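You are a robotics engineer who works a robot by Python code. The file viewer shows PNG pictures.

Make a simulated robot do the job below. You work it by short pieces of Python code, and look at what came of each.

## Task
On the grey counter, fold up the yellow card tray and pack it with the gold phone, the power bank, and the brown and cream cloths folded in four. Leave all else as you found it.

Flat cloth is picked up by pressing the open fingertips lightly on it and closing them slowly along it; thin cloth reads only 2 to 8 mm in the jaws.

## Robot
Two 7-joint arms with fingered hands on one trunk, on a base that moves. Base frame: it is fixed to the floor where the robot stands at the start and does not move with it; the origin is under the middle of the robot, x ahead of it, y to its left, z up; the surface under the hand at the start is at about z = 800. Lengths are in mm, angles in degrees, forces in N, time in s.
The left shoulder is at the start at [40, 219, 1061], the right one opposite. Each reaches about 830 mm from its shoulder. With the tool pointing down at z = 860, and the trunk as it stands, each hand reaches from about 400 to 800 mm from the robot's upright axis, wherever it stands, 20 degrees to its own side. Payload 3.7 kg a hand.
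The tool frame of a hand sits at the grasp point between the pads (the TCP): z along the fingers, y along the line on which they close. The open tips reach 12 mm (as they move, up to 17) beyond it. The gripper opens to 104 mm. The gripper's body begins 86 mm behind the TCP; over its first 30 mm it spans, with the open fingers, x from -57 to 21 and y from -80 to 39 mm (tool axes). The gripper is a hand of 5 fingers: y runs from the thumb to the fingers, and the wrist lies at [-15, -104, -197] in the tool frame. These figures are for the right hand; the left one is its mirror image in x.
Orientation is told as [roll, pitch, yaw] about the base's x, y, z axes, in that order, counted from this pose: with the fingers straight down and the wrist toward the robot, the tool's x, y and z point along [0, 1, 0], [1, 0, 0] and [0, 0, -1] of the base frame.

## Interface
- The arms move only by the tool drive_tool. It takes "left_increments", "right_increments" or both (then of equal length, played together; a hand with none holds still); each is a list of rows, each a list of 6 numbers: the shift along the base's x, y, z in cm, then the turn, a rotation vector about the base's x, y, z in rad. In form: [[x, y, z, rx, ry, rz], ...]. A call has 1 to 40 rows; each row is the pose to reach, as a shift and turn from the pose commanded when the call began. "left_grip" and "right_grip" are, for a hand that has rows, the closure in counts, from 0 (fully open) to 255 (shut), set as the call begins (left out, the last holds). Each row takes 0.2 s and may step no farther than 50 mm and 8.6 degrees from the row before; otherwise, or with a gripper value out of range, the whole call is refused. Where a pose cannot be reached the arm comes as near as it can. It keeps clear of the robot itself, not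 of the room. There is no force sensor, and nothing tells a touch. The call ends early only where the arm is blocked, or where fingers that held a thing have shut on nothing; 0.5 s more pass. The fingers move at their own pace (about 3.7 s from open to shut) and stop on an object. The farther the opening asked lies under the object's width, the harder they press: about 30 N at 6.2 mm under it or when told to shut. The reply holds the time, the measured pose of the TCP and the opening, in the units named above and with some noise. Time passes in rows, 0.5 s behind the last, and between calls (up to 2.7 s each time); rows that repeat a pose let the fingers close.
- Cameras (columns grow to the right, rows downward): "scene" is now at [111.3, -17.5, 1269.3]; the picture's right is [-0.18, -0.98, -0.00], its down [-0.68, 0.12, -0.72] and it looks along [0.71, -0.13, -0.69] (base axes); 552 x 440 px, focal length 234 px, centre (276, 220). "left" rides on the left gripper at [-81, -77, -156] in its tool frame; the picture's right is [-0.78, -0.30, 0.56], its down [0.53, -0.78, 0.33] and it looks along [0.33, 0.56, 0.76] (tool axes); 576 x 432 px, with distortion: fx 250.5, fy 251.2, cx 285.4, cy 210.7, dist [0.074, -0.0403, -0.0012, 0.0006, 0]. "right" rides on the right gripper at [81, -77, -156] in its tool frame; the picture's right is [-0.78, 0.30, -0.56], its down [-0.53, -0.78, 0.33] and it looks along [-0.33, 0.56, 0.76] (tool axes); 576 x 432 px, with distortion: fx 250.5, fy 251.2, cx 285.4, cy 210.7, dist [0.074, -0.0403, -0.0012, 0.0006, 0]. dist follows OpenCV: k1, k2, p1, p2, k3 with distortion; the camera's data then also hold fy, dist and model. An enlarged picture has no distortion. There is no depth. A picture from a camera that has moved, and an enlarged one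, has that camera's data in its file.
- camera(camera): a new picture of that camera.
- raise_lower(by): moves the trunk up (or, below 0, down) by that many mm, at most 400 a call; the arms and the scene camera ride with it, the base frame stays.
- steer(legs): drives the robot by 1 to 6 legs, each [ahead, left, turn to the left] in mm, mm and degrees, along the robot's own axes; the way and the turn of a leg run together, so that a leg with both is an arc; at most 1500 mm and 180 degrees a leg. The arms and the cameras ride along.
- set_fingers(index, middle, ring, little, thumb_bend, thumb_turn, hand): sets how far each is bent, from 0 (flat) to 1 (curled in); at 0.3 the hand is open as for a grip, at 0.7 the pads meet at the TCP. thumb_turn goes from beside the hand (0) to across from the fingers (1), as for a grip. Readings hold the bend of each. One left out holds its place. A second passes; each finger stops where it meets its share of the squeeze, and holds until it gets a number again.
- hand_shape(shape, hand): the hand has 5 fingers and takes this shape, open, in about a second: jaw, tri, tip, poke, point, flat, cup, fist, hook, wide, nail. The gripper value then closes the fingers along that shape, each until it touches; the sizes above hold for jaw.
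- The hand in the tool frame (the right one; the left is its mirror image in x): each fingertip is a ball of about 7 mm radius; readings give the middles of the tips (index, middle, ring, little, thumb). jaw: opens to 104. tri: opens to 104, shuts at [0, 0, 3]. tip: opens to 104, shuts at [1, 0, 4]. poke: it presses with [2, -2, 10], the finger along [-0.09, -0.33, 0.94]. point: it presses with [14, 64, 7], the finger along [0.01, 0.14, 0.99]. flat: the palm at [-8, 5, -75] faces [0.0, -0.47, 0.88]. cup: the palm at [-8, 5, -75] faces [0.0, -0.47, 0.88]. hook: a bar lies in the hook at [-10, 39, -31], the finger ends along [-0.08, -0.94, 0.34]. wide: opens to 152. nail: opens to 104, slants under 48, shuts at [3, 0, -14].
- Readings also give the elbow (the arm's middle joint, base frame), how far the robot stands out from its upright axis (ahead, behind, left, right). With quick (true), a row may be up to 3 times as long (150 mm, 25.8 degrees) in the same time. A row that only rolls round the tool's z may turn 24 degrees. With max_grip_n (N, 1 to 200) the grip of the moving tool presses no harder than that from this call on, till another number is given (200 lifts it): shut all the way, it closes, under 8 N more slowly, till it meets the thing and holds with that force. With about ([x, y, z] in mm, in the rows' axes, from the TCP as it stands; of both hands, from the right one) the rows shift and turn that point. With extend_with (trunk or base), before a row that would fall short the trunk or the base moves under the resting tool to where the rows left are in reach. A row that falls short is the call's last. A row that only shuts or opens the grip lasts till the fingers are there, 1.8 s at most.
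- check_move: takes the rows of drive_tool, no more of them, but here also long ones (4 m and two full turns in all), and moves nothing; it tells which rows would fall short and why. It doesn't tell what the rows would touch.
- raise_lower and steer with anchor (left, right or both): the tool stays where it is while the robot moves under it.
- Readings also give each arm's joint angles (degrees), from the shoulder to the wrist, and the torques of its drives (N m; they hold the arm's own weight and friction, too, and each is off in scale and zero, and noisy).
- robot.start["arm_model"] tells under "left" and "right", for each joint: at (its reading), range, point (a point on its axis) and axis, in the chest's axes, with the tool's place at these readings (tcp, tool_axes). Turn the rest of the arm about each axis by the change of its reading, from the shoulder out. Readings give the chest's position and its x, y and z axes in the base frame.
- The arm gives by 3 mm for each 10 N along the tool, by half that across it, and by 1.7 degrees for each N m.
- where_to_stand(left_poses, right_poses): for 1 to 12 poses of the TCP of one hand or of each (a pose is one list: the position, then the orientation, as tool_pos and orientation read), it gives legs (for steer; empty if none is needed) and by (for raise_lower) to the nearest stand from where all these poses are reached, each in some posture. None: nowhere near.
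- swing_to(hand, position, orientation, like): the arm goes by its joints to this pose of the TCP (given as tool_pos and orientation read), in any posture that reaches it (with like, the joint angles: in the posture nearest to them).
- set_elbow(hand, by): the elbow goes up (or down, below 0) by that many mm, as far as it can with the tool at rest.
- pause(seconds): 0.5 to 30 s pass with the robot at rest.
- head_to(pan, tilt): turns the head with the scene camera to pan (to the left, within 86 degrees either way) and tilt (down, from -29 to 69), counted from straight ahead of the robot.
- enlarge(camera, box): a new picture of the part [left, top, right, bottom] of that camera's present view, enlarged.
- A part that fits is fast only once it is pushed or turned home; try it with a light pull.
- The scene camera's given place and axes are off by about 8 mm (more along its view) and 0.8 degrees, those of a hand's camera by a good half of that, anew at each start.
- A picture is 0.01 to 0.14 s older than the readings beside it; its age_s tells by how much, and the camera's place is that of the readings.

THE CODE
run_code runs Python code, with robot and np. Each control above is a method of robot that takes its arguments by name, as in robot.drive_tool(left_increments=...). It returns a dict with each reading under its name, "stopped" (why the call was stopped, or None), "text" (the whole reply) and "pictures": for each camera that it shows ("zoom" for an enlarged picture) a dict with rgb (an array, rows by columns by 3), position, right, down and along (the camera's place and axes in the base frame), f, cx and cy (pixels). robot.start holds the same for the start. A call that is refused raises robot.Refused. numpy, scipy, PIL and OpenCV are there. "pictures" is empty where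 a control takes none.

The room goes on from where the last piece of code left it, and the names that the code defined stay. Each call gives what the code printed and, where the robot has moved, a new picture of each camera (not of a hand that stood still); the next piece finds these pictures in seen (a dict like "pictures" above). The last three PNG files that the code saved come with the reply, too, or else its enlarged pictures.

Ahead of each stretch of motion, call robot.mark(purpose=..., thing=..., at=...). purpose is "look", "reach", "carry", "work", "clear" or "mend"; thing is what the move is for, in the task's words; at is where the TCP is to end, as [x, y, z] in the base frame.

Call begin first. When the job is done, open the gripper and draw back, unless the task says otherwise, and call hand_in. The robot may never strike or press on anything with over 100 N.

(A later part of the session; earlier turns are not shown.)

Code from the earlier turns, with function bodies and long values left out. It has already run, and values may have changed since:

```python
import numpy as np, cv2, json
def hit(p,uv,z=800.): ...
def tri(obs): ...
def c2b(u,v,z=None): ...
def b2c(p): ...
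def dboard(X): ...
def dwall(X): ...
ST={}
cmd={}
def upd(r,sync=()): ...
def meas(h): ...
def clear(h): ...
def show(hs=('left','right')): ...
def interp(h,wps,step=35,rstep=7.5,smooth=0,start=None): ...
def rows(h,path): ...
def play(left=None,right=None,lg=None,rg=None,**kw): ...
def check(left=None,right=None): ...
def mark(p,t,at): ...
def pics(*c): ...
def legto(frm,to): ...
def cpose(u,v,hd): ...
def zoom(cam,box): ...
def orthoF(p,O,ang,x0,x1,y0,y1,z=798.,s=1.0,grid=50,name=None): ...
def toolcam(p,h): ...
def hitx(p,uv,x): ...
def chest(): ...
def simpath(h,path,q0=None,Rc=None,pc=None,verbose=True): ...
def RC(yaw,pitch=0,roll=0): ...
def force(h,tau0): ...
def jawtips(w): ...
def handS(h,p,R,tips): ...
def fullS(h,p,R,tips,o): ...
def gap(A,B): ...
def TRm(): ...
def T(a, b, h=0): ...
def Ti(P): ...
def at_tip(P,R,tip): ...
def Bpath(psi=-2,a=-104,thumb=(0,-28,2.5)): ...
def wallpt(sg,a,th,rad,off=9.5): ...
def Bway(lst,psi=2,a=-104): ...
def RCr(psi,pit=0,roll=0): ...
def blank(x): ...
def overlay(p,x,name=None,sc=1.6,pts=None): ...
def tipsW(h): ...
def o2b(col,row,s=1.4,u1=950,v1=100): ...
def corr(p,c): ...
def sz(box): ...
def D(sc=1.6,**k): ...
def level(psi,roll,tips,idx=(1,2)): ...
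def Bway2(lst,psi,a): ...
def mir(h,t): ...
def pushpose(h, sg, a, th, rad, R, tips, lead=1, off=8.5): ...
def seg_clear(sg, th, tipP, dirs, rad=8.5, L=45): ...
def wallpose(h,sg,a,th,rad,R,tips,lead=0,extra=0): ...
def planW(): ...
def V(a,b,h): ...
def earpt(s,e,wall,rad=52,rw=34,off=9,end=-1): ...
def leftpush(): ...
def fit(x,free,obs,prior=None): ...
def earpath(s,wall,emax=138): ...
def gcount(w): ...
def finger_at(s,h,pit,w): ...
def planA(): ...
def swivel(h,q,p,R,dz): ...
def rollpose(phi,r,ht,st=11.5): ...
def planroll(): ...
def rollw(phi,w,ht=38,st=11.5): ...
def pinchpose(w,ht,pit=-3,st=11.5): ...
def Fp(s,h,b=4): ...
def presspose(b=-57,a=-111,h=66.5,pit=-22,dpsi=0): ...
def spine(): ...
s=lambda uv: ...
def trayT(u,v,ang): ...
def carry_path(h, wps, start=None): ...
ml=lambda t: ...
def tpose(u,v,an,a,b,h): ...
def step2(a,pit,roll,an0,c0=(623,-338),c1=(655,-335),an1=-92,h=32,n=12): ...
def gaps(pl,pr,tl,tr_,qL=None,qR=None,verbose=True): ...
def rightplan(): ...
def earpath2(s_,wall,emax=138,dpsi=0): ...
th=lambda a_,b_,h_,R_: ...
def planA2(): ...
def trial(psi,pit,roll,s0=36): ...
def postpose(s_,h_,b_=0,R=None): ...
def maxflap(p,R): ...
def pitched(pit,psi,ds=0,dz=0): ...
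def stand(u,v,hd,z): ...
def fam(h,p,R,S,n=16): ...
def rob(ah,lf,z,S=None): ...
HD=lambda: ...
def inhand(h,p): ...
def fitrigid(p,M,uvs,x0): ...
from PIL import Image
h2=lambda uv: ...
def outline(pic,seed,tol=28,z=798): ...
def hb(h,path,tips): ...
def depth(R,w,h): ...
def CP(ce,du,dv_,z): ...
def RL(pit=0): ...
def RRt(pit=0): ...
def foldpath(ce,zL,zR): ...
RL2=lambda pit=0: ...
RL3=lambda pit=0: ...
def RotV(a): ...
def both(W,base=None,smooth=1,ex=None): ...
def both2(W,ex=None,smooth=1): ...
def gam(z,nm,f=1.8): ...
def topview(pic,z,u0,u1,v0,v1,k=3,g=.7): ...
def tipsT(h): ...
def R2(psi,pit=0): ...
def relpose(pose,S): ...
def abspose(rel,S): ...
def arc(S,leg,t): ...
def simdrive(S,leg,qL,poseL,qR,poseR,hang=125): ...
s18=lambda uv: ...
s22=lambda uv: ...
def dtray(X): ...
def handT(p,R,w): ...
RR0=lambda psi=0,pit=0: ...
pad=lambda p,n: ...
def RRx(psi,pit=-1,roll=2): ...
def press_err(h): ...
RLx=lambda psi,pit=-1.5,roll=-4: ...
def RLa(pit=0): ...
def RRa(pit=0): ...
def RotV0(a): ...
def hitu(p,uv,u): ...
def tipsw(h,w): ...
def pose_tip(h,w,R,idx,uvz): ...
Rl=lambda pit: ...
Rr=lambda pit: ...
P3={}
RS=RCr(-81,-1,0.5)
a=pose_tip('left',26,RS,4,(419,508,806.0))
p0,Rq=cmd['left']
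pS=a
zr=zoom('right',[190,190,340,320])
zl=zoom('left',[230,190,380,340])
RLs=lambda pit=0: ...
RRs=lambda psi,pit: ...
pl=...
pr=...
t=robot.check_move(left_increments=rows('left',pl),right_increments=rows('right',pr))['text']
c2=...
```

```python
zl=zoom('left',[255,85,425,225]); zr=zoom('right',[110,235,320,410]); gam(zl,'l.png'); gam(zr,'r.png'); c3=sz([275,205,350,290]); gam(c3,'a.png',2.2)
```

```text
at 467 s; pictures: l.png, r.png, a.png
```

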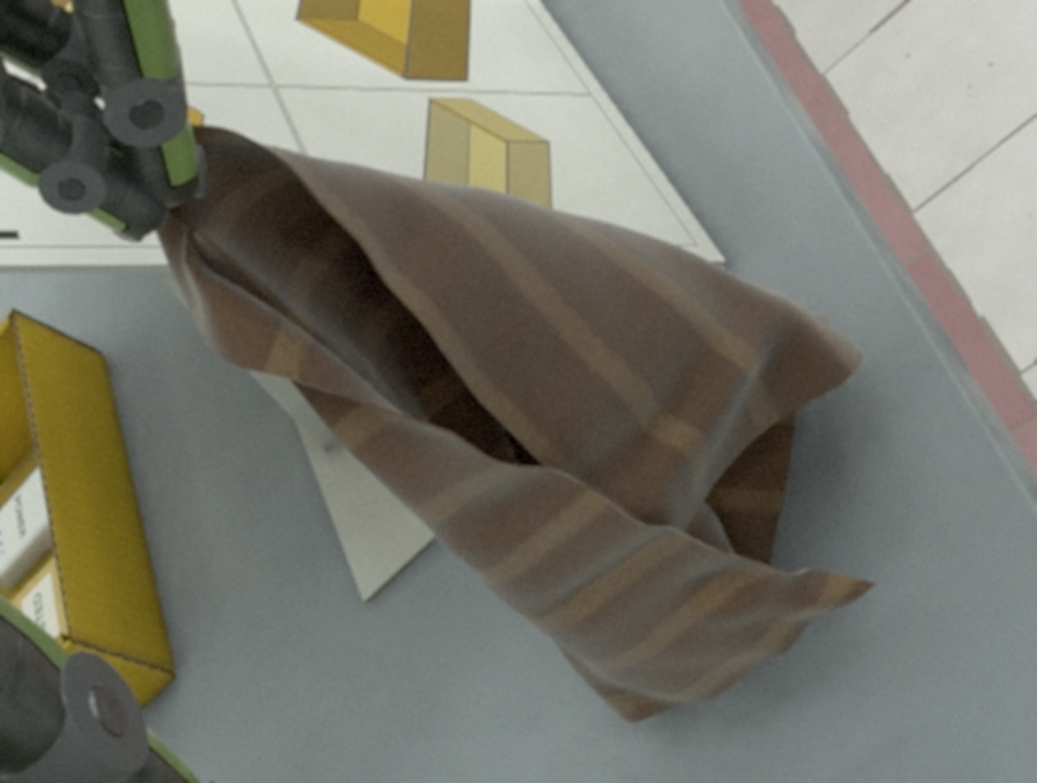

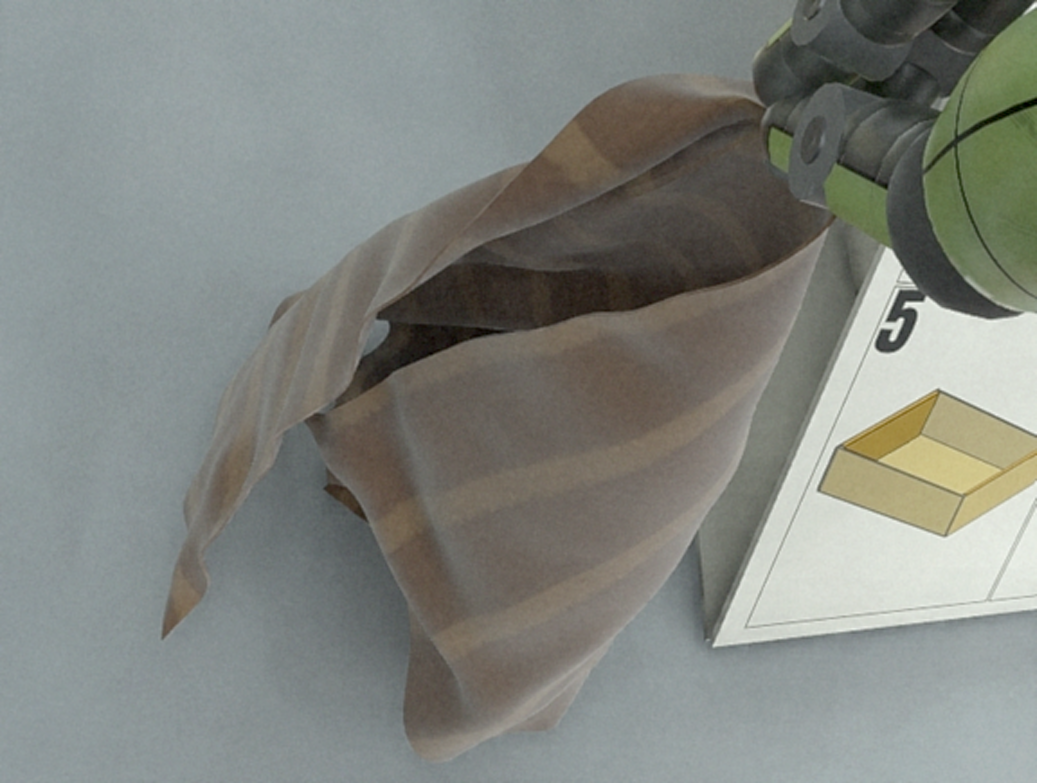

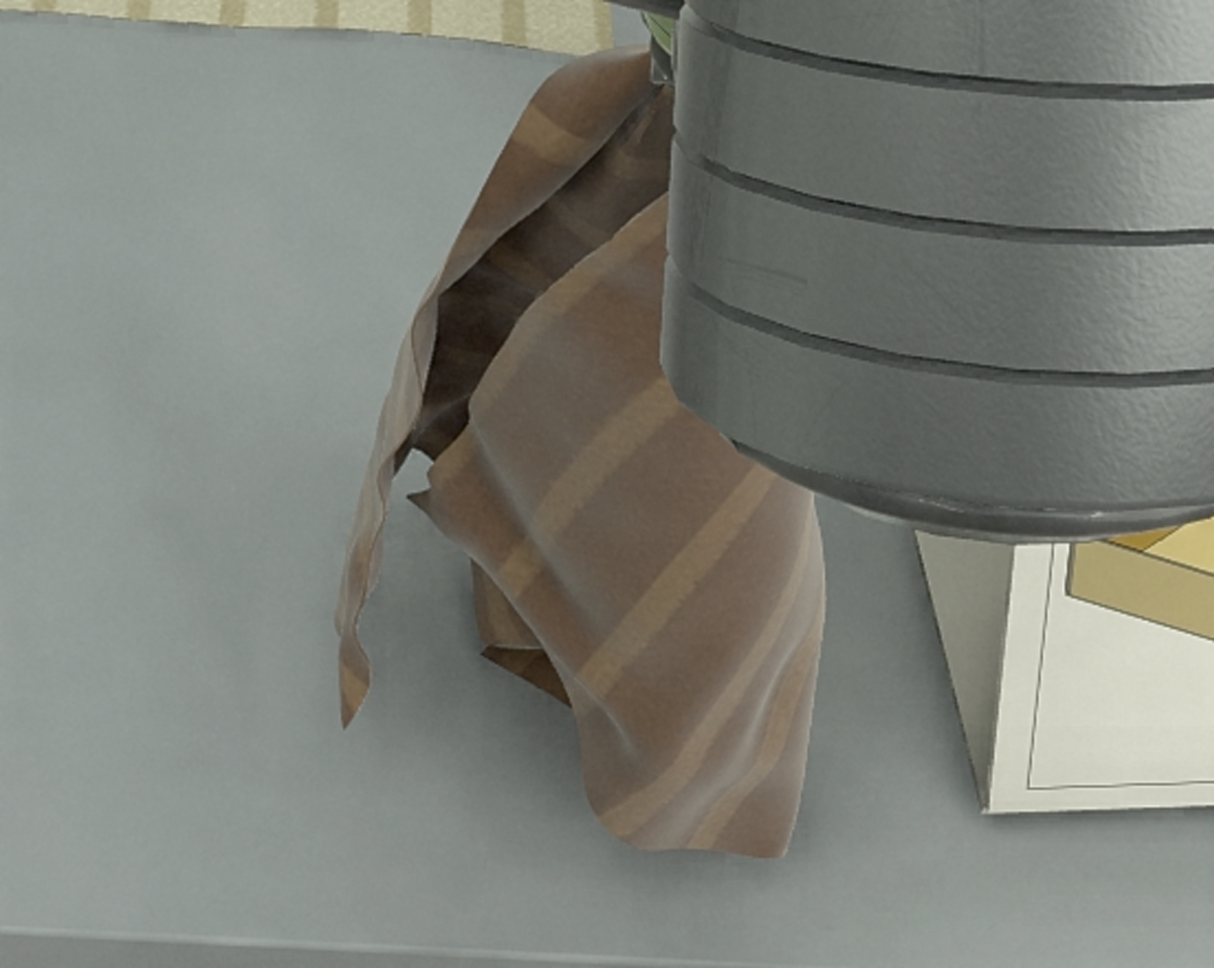

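```python
for nm,o_ in [('corner',[(c3,s22((345,728))),(zl,s18((875,582))),(zr,s18((163,638)))]),('edge a',[(c3,s22((358,627))),(zl,s18((778,568))),(zr,s18((203,553)))]),('edge b',[(c3,s22((412,440))),(zl,s18((560,468))),(zr,s18((345,392)))]),('side low',[(zl,s18((633,720))),(zr,s18((283,298)))]),('side a',[(zl,s18((790,648))),(zr,s18((186,520))),(c3,s22((337,625)))]),('hem corner',[(c3,s22((407,497))),(zr,s18((307,420)))]),('low corner',[(c3,s22((483,655))),(zr,s18((325,487)))]),('near',[(c3,s22((630,845))),(zr,s18((440,760))),(zl,s18((860,360)))])]:
    X_,res=tri(o_); print(nm,b2c(X_).round(),res)
```

```text
corner [291. 346. 836.] [1.5 1.7 0.3]
edge a [302. 345. 866.] [2.2 2.7 0.6]
edge b [311. 335. 940.] [7.6 6.  1.8]
side low [381. 332. 822.] [0.4 0.4]
side a [319. 348. 834.] [2.9 2.7 0.9]
hem corner [325. 332. 884.] [1.7 1.7]
low corner [337. 306. 788.] [1.2 1.2]
near [263. 279. 832.] [2.7 2.3 2.6]
at 467 s; pictures: none, as the robot has not moved
```

```python
def RH(psi,roll,pit=0): return RCr(psi,pit,roll)
for psi,roll in((70,-55),(60,-50),(50,-50)):
    Rg=RH(psi,roll); g=c2b(313,346,853); zdir=Rg[:,2]; print(psi,roll,'zdir',b2c(zdir).round(2))
    pre=g-c2b(np.sin(np.radians(psi)),-np.cos(np.radians(psi)),-.25)*60
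    pl=interp('left',[(c2b(290,500,1000),RH(-30,-15),6),(c2b(255,440,900),RH(30,-42),6),(pre,Rg,4),(g,Rg,4)],rstep=8.3,smooth=1)
    gaps(pl,[cmd['right']],tipsw('left',40),jawtips(0)); print(len(pl),[b2c(x).round().tolist() for x in tipsw('left',40)@Rg.T+g])
    print(robot.check_move(left_increments=rows('left',pl))['text'][:200])
```

```text
70 -55 zdir [ 0.8 -0.3 -0.6]
left end q [  24.     0.7  -77.5   95.1  -40.3 -105.5  154.6] elbow c [ 59.2 592.3 924.8] min board 146 wall 548 err 0.4
right end q [  83.3   33.1  -83.2  135.7   34.2 -113.   107.9] elbow c [ 203.2   13.9 1183.6] min board 152 wall 589 err 0.1
gaps [84, 90, 90, 82, 74, 67, 61, 54, 52, 50, 50, 53, 58, 64, 72, 79, 86, 82, 79, 79, 81, 85, 84, 81, 74, 69]
26 [[329.0, 369.0, 856.0], [319.0, 372.0, 842.0], [308.0, 378.0, 830.0], [290.0, 384.0, 825.0], [306.0, 319.0, 851.0]]
every row is in reach
left fingertips at the last pose, as now bent (base frame): [[380.0, 283.0, 856.0], [369.0, 287.0, 842.0], [360.0, 295.0, 831.0], [344.0, 305.0, 825.0], [370.0, 279.0, 851.0]]
60 -50 zdir [ 0.7 -0.4 -0.6]
left end q [  34.8    7.3  -86.3  102.1  -24.2 -105.3  155.2] elbow c [108.1 628.7 953.2] min board 155 wall 548 err 0.7
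right end q [  83.3   33.1  -83.2  135.7   34.2 -113.   107.9] elbow c [ 203.2   13.9 1183.6] min board 152 wall 589 err 0.1
gaps [84, 90, 90, 82, 74, 67, 61, 54, 52, 50, 50, 53, 58, 64, 72, 79, 86, 80, 78, 80, 78, 72, 65, 60]
24 [[332.0, 366.0, 855.0], [323.0, 371.0, 842.0], [312.0, 379.0, 832.0], [295.0, 389.0, 828.0], [301.0, 320.0, 851.0]]
every row is in reach
left fingertips at the last pose, as now bent (base frame): [[380.0, 281.0, 856.0], [369.0, 288.0, 843.0], [361.0, 298.0, 832.0], [347.0, 311.0, 828.0], [369.0, 280.0, 851.0]]
50 -50 zdir [ 0.6 -0.5 -0.6]
left end q [ 42.2  13.3 -93.7 107.3 -17.6 -98.5 157.6] elbow c [135.3 662.3 980. ] min board 164 wall 548 err 0.0
right end q [  83.3   33.1  -83.2  135.7   34.2 -113.   107.9] elbow c [ 203.2   13.9 1183.6] min board 152 wall 589 err 0.1
gaps [84, 90, 90, 82, 74, 67, 61, 54, 52, 50, 50, 53, 58, 64, 72, 79, 86, 87, 87, 88, 87, 80, 72, 65]
24 [[336.0, 362.0, 855.0], [327.0, 369.0, 842.0], [318.0, 379.0, 832.0], [303.0, 391.0, 828.0], [297.0, 323.0, 851.0]]
every row is in reach
left fingertips at the last pose, as now bent (base frame): [[379.0, 280.0, 856.0], [370.0, 288.0, 843.0], [363.0, 299.0, 832.0], [352.0, 315.0, 828.0], [369.0, 280.0, 851.0]]
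at 467 s; pictures: scene
```

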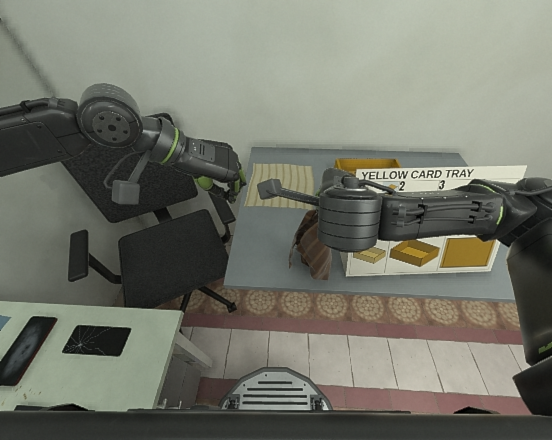

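```python
Rg=RH(58,-50); g=c2b(312,346,853); pre=c2b(255,356,868)
pl=interp('left',[(c2b(285,505,995),RH(-30,-15),6),(c2b(250,440,905),RH(25,-40),7),(pre,Rg,4),(g,Rg,4)],rstep=8.4,smooth=1)
gaps(pl,[cmd['right']],tipsw('left',36),jawtips(0)); print(len(pl),[b2c(tipsw('left',36)[4]@R.T+p).round().tolist() for p,R in pl[-8:]])
mark('mend','brown cloth',g)
r=play(pl,None,lg=gcount(36)); show()
c3=sz([255,215,345,310]); gam(c3,'a.png',2); zl=zoom('left',[200,120,440,330]); gam(zl,'l.png'); zr=zoom('right',[60,235,300,430]); gam(zr,'r.png')
```

```text
left end q [  35.9    8.5  -87.6  103.4  -23.  -104.1  155.4] elbow c [112.4 635.8 957. ] min board 157 wall 549 err 0.5
right end q [  83.3   33.1  -83.2  135.7   34.2 -113.   107.9] elbow c [ 203.2   13.9 1183.6] min board 152 wall 589 err 0.1
gaps [85, 90, 93, 85, 78, 72, 66, 60, 58, 55, 55, 56, 59, 64, 70, 75, 81, 77, 74, 74, 78, 78, 75, 67, 61]
25 [[233.0, 389.0, 888.0], [236.0, 370.0, 880.0], [240.0, 351.0, 873.0], [247.0, 336.0, 867.0], [258.0, 330.0, 862.0], [272.0, 328.0, 858.0], [286.0, 325.0, 855.0], [300.0, 323.0, 851.0]]
t 473.1 stopped None base [-42.1, 403.9, -10.1] chest z 1211.8
left pos [370.8 283.7 852.8] c [312.9 346.5 852.8] ori [-49.9, 0.2, 47.5] err [ 1.   0.4 -0.2] w 35.8 jaw
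    q [24.1, 7.2, -75.5, 104.1, -34.2, -98.1, 143.9] elbow c [ 59.8 627.3 924.9] clear board 159 wall 626
right pos [ 369.   225.5 1059.6] c [ 321.7  289.  1059.6] ori [7.3, -16.9, -29.3] err [-0.5 -1.  -0.4] w 0.0 jaw
    q [79.9, 32.3, -79.4, 135.8, 32.5, -115.4, 104.9] elbow c [ 202.3   16.3 1166.9] clear board 154 wall 591
at 473 s; pictures: scene, left, a.png, l.png, r.png
```

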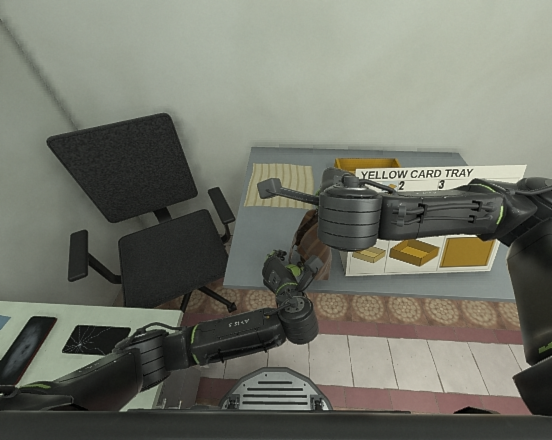

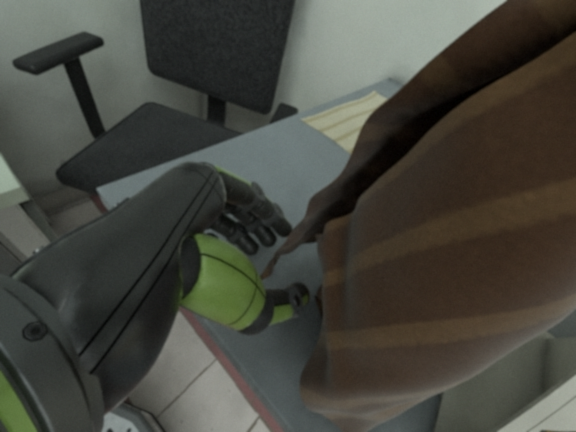

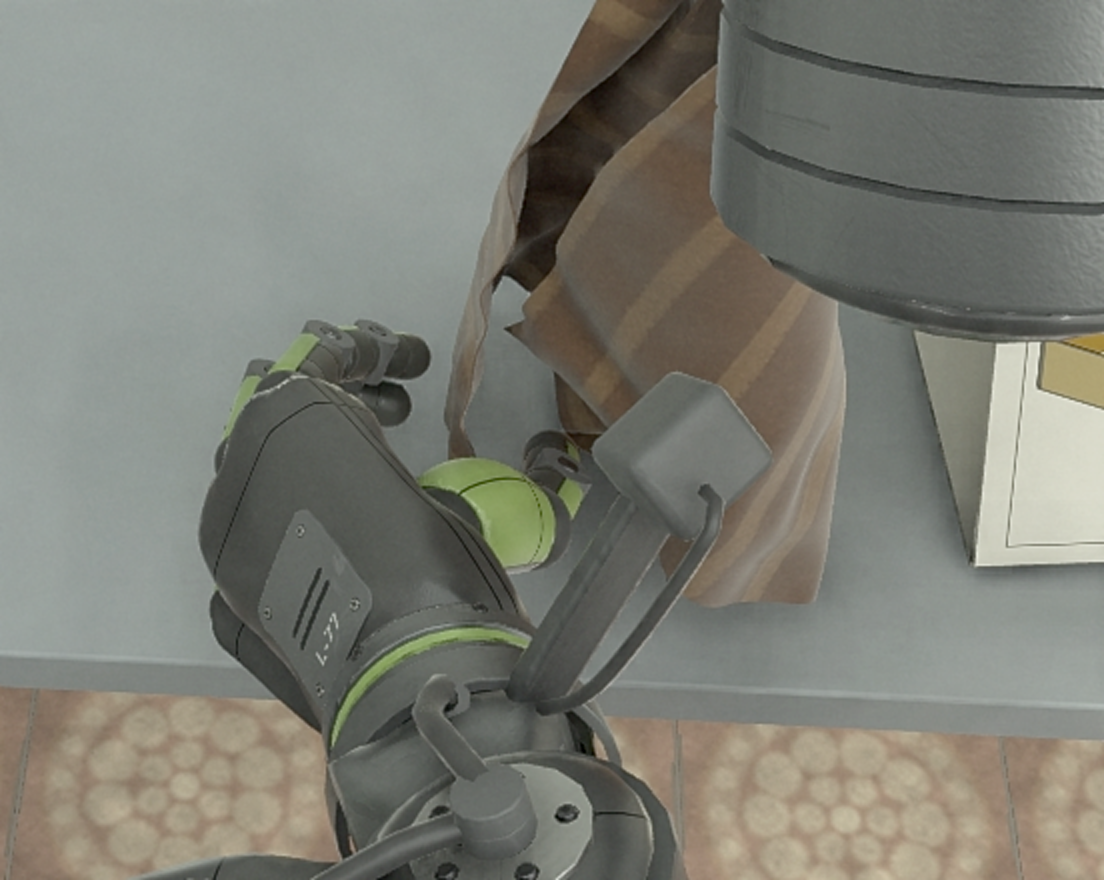

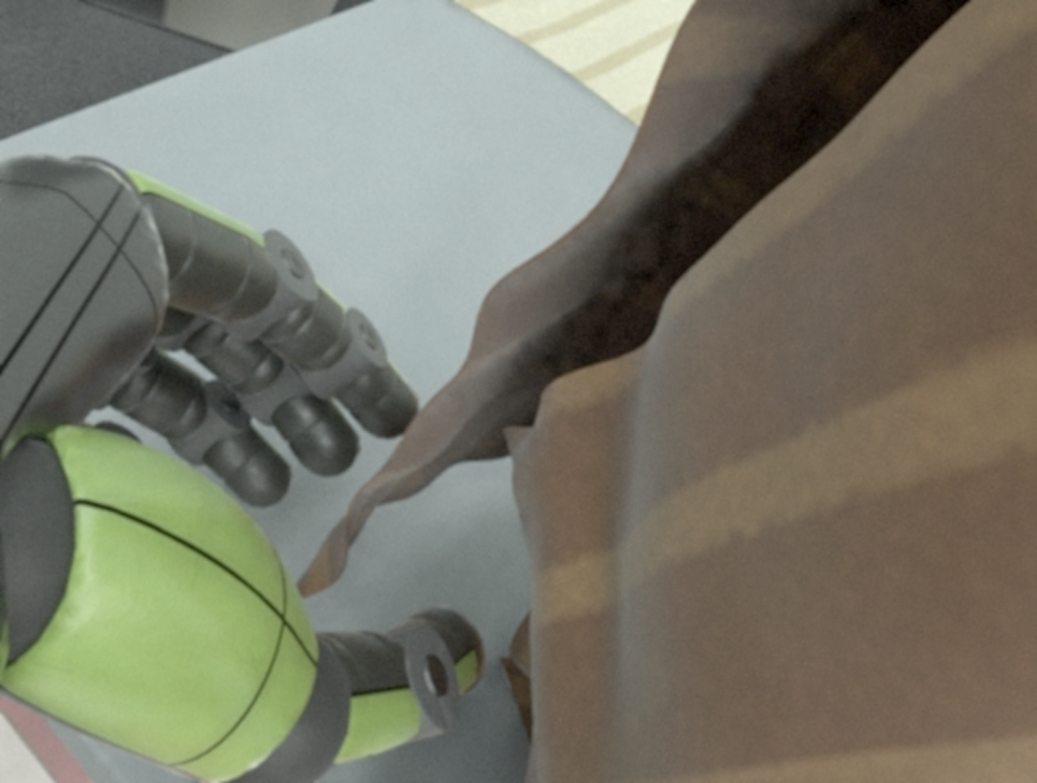

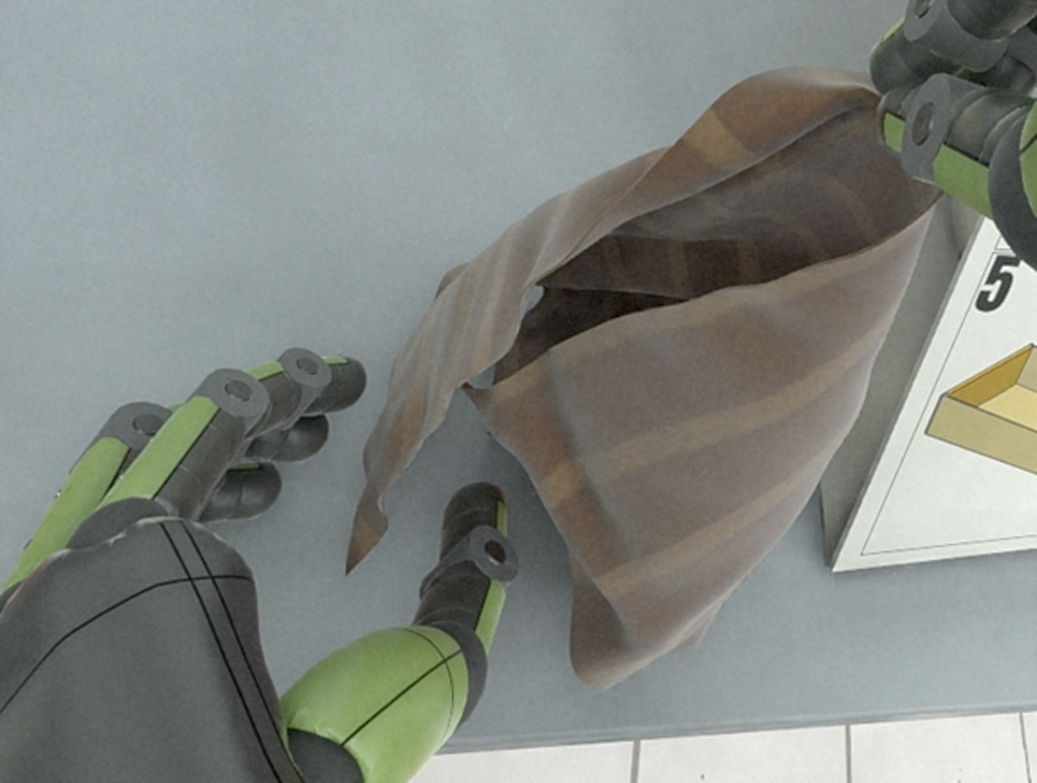

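```python
mark('mend','brown cloth',g)
r=play([(g,Rg)]*7,None,lg=255,max_grip_n=15); print(ST['left_fingertips'])
RLb=lambda pit: RotV0(pit)@RCr(-8,-1,-8)
pl=interp('left',[(c2b(318,400,905),RH(42,-42),3),(c2b(330,462,985),RH(15,-25,-8),4),(c2b(335,497,1078),RLb(-14),5)],rstep=8.4,smooth=1)
pr=interp('right',[(c2b(335,287,1060),RRs(-8,-16),12)])
gaps(pl,pr,tipsw('left',0),jawtips(0)); print([round(np.linalg.norm(a[0]-b[0])) for a,b in zip(pl,pad(pr,len(pl)))])
n=max(len(pl),len(pr)); t=robot.check_move(left_increments=rows('left',pad(pl,n)),right_increments=rows('right',pad(pr,n)))['text']; print(t[:200])
if t.startswith('every'):
    mark('mend','brown cloth',pl[-1][0])
    r=play(pl,pr); show()
    c2=sz([195,150,355,300]); gam(c2,'a.png',2)
```

```text
[[-2.1, 3.0, 4.2], [10.4, -0.2, 3.3], [28.0, 0.8, 1.2], [42.5, 1.7, -12.6], [1.8, -8.1, 2.9]]
left end q [ 65.1  44.8 -55.7 134.9  40.5 -89.9  66.9] elbow c [ 144.1  819.  1122.8] min board 180 wall 563 err 0.0
right end q [  83.    38.1  -81.7  134.7   34.3 -102.4   95.8] elbow c [ 188.1  -10.8 1183.2] min board 136 wall 572 err 0.1
gaps [48, 44, 49, 37, 18, 4, -7, -13, -15, -10, -1, 12]
[204, 196, 190, 185, 183, 184, 187, 190, 192, 196, 203, 211]
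every row is in reach
left fingertips at the last pose, as now bent (base frame): [[423.0, 424.0, 1075.0], [425.0, 437.0, 1074.0], [430.0, 454.0, 1074.0], [435.0, 469.0, 1086.0], [414.0, 432.0, 1073.0
t 479.4 stopped None base [-42.1, 403.9, -10.1] chest z 1212.1
left pos [ 420.4  428.9 1077.6] c [ 335.2  498.3 1077.6] ori [-6.1, -14.9, -18.6] err [ 0.4  1.3 -0.4] w 0.0 jaw
    q [64.8, 44.9, -55.2, 135.4, 40.6, -90.2, 66.9] elbow c [ 142.9  819.7 1122. ] clear board 324 wall 565
right pos [ 381.6  221.6 1059.6] c [ 334.8  287.4 1059.6] ori [4.4, -16.8, -19.0] err [-0.1  0.5 -0.4] w 0.0 jaw
    q [88.5, 38.4, -87.2, 135.2, 36.6, -100.2, 100.0] elbow c [ 188.5  -12.8 1206.8] clear board 139 wall 575
at 480 s; pictures: scene, right, left, a.png
```

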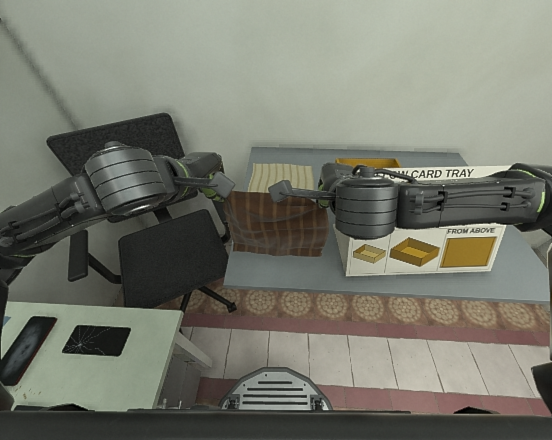

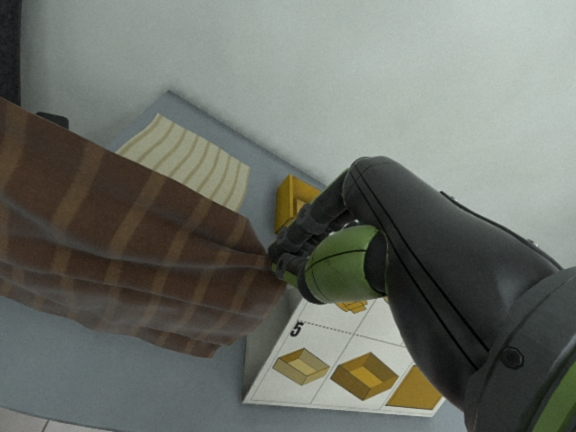

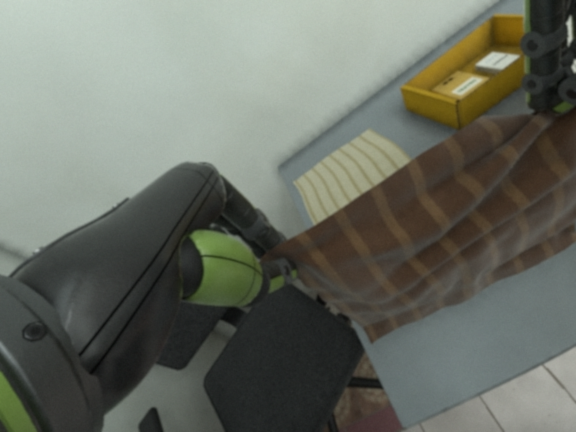

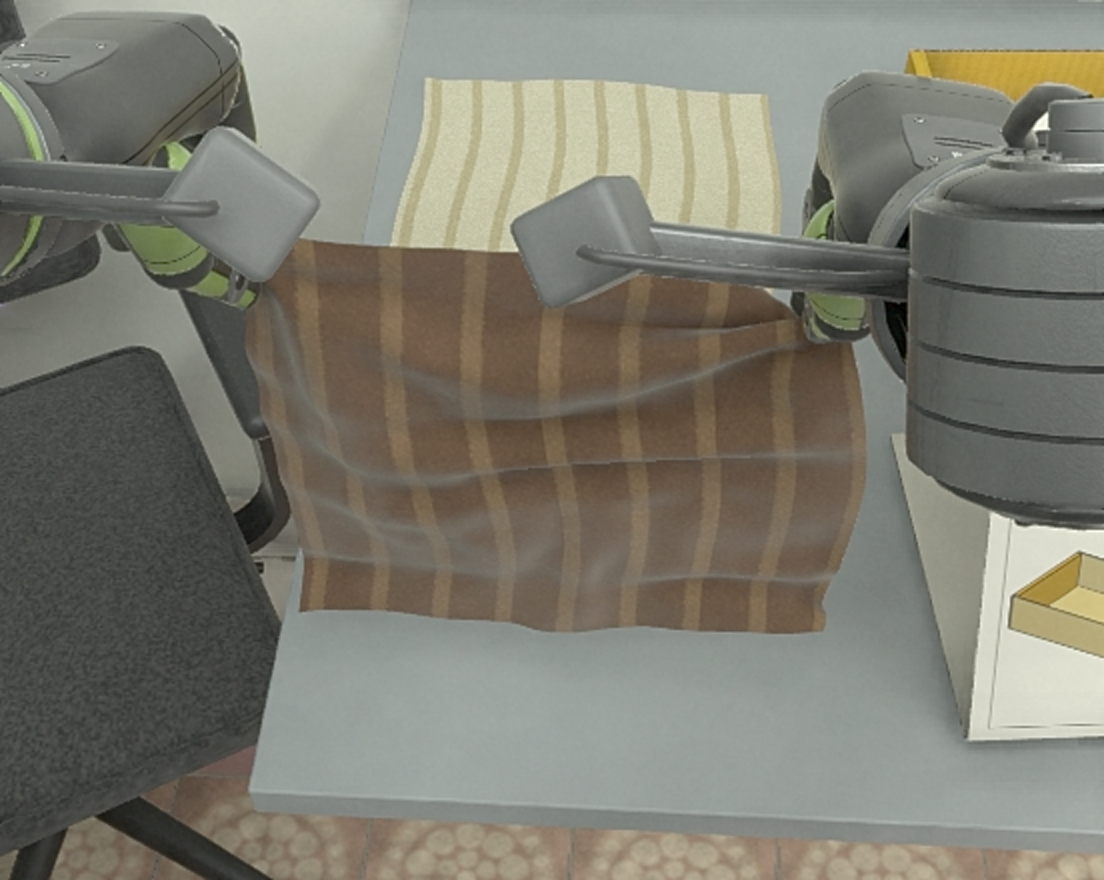

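```python
zl=zoom('left',[255,90,576,360]); zr=zoom('right',[0,90,310,370]); gam(zl,'l.png'); gam(zr,'r.png'); c3=sz([218,180,332,265]); gam(c3,'a.png',2.2)
for uv in[(300,610),(560,631),(825,631),(300,240),(510,253),(745,287),(865,455),(560,465),(300,510),(825,580),(300,557)]: print(uv,hitu(c2,h2(uv),335))
```

```text
(300, 610) [335. 511. 836.]
(560, 631) [335. 383. 818.]
(825, 631) [335. 252. 820.]
(300, 240) [ 335.  475. 1083.]
(510, 253) [ 335.  401. 1077.]
(745, 287) [ 335.  317. 1061.]
(865, 455) [335. 256. 962.]
(560, 465) [335. 384. 954.]
(300, 510) [335. 498. 920.]
(825, 580) [335. 259. 866.]
(300, 557) [335. 504. 883.]
at 482 s; pictures: l.png, r.png, a.png
```

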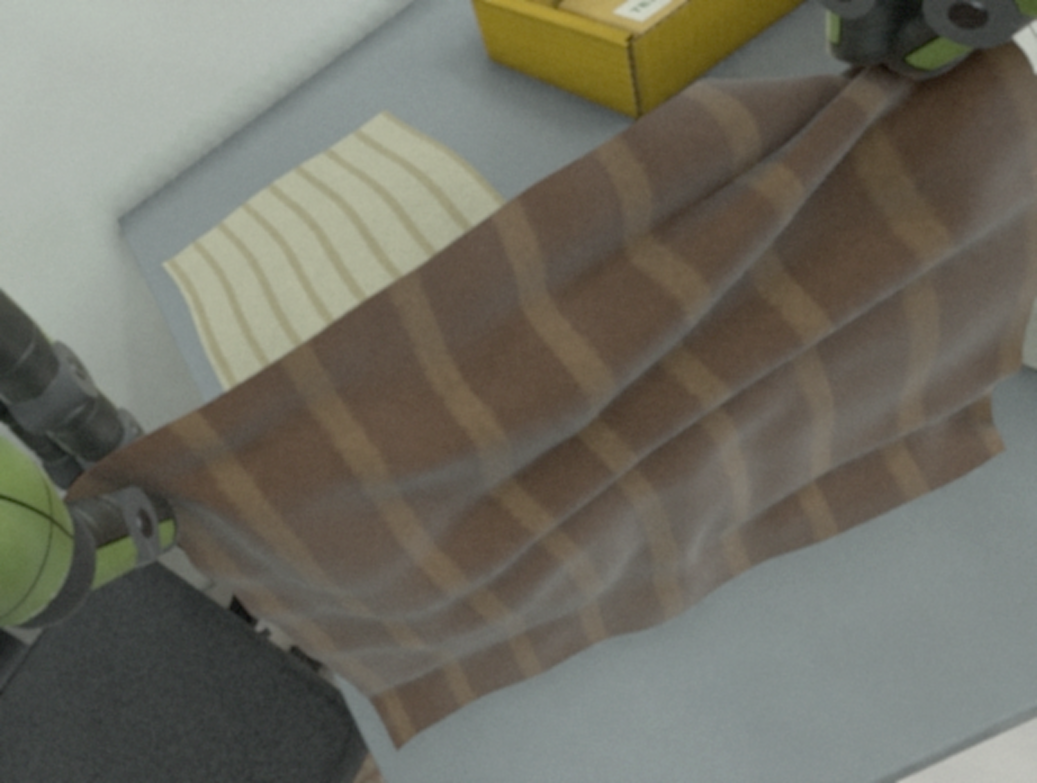

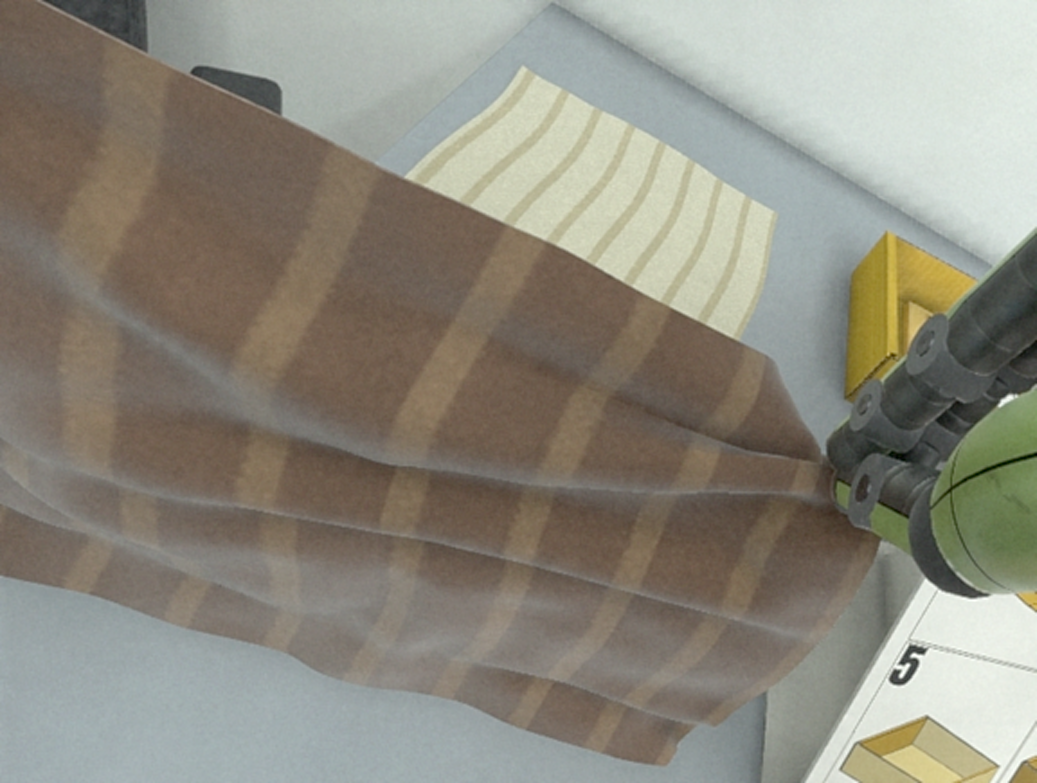

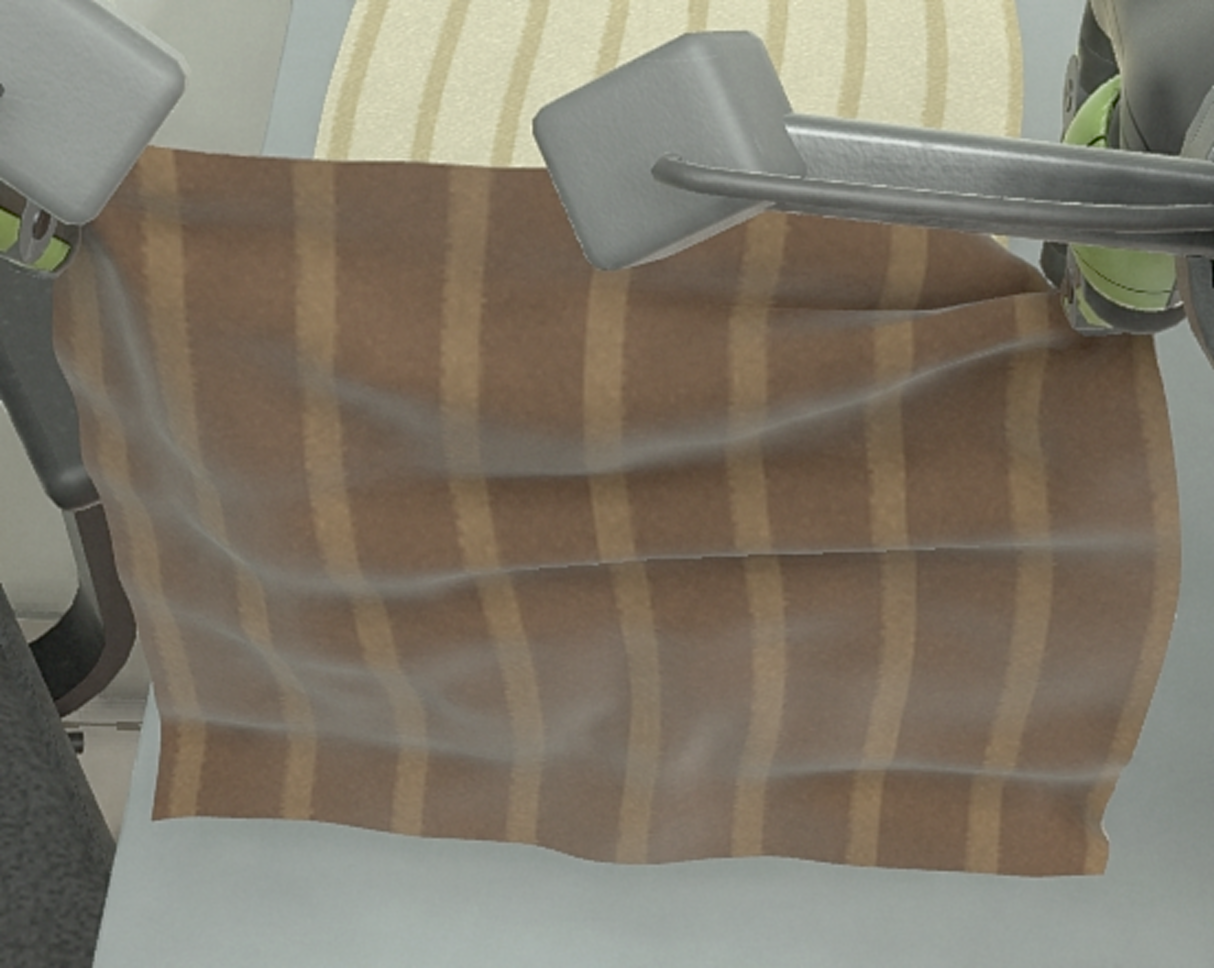

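```python
for nm,o_ in [('LL',[(c3,s22((153,820))),(zl,s18((398,747)))]),('LR',[(c3,s22((1105,874))),(zl,s18((1003,447))),(zr,s18((668,763)))]),('hemR',[(c3,s22((1125,775))),(zl,s18((1021,368))),(zr,s18((718,722)))]),('creaseR',[(c3,s22((1180,543))),(zr,s18((812,637)))]),('topR',[(c3,s22((990,236))),(zr,s18((770,358))),(zl,s18((700,80)))])]:
    X_,res=tri(o_); print(nm,b2c(X_).round(),res)
```

```text
LL [330. 509. 843.] [1.4 1.4]
LR [309. 258. 858.] [1.6 0.5 1.2]
hemR [312. 259. 904.] [4.5 1.9 2.8]
creaseR [322. 259. 978.] [0.9 0.9]
topR [ 373.  307. 1035.] [9.8 7.2 5.3]
at 482 s; pictures: none, as the robot has not moved
```

```python
RLb=lambda pit: RotV0(pit)@RCr(-10,-1,-8)
WL=[(440,1066,-14,3),(500,1046,-14,2),(496,1030,-14,1),(452,1015,-16,2),(390,968,-17,3),(332,921,-15,3),(328,907,-10,1),(360,888,-2,2),(402,858,8,2),(428,832,15,2)]
WR=[(440,1040,-17,3),(505,1013,-17,2),(500,997,-17,1),(455,982,-18,2),(392,935,-19,3),(332,888,-18,3),(328,874,-16,1),(351,861,-15,2),(381,842,-15,2),(400,826,-15,2)]
pl=interp('left',[(c2b(u,503,z),RLb(pi),n) for u,z,pi,n in WL],smooth=1,step=45)
pr=interp('right',[(c2b(u,290,z),RRs(-4,pi),n) for u,z,pi,n in WR],smooth=1,step=45)
gaps(pl,pr,tipsw('left',0),jawtips(0)); print(hb('right',pr,jawtips(0)),len(pl),len(pr),[round(np.linalg.norm(a[0]-b[0])) for a,b in zip(pl,pr)])
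o=simpath('right',pr,verbose=False); print([round(np.min(dboard(x[1])-x[2])) for x in o]); print(np.array([x[0] for x in o])[[4,13,20]].round())
t=robot.check_move(left_increments=rows('left',pl),right_increments=rows('right',pr))['text']; print(t[:100])
```

```text
left end q [ 55.   30.8 -66.5  81.4  53.8 -64.8  40.3] elbow c [ 160.6  755.3 1057.1] min board 231 wall 405 err 0.0
right end q [  64.5   33.6 -102.8  104.9    4.7  -70.9  103.6] elbow c [ 174.4   10.8 1090.8] min board 28 wall 412 err 0.0
gaps [17, 22, 27, 28, 30, 30, 30, 29, 29, 29, 29, 29, 29, 30, 33, 36, 42, 52, 64, 74, 84]
27.613995915104105 21 21 [212, 213, 214, 215, 215, 216, 216, 216, 216, 216, 216, 216, 216, 216, 215, 215, 215, 215, 215, 215, 215]
[106, 77, 53, 37, 31, 28, 28, 32, 37, 43, 50, 57, 65, 70, 68, 60, 50, 41, 35, 32, 31]
[[  84.   33.  -91.  100.   31.  -71.   84.]
 [  66.   38. -103.  125.    2.  -87.  104.]
 [  65.   34. -103.  105.    5.  -71.  104.]]
every row is in reach
left fingertips at the last pose, as now bent (base frame): [[514.0, 413.0, 82
at 482 s; pictures: scene
```

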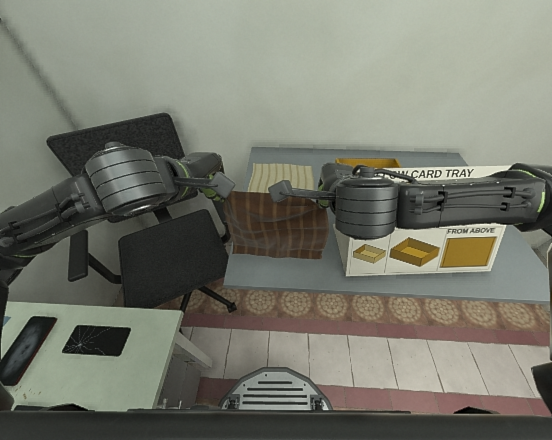

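```python
WL=[(440,1070,-14,3),(498,1052,-14,2),(500,1046,-14,1),(494,1030,-14,1),(452,1015,-16,2),(390,968,-17,3),(332,921,-15,3),(328,907,-10,1),(360,888,-2,2),(402,858,8,2),(428,832,15,2)]
WR=[(440,1044,-17,3),(503,1019,-17,2),(505,1013,-17,1),(498,997,-17,1),(455,982,-18,2),(392,935,-19,3),(332,888,-18,3),(328,874,-16,1),(351,861,-15,2),(381,842,-15,2),(400,826,-15,2)]
pl=interp('left',[(c2b(u,500,z),RLb(pi),n) for u,z,pi,n in WL],smooth=1,step=45)
pr=interp('right',[(c2b(u,290,z),RRs(-4,pi),n) for u,z,pi,n in WR],smooth=1,step=45)
mark('work','brown cloth',pl[-1][0])
r=play(pl,pr); show()
c2=sz([215,190,335,290]); gam(c2,'a.png',2); L5,R5=pics('left','right')
Image.fromarray(np.vstack([topview(p_,z,290,480,240,535) for p_,z in((L5,801),(R5,798))])).save('r.png')
```

```text
t 486.5 stopped None base [-42.1, 403.9, -10.1] chest z 1212.0
left pos [512.9 414.3 832.1] c [428.8 500.8 832.1] ori [-10.8, 13.6, -20.9] err [0.9 0.7 0.1] w 0.0 jaw
    q [54.3, 30.9, -65.3, 82.4, 53.1, -65.3, 40.3] elbow c [ 158.1  754.4 1055.1] clear board 230 wall 426
right pos [445.5 212.7 826.4] c [399.3 290.3 826.4] ori [3.0, -16.0, -14.6] err [-0.7  0.5  0.4] w 0.0 jaw
    q [63.4, 33.9, -101.5, 105.8, 4.0, -71.9, 102.6] elbow c [ 171.3    8.2 1086.1] clear board 32 wall 508
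at 487 s; pictures: scene, right, left, a.png, r.png
```

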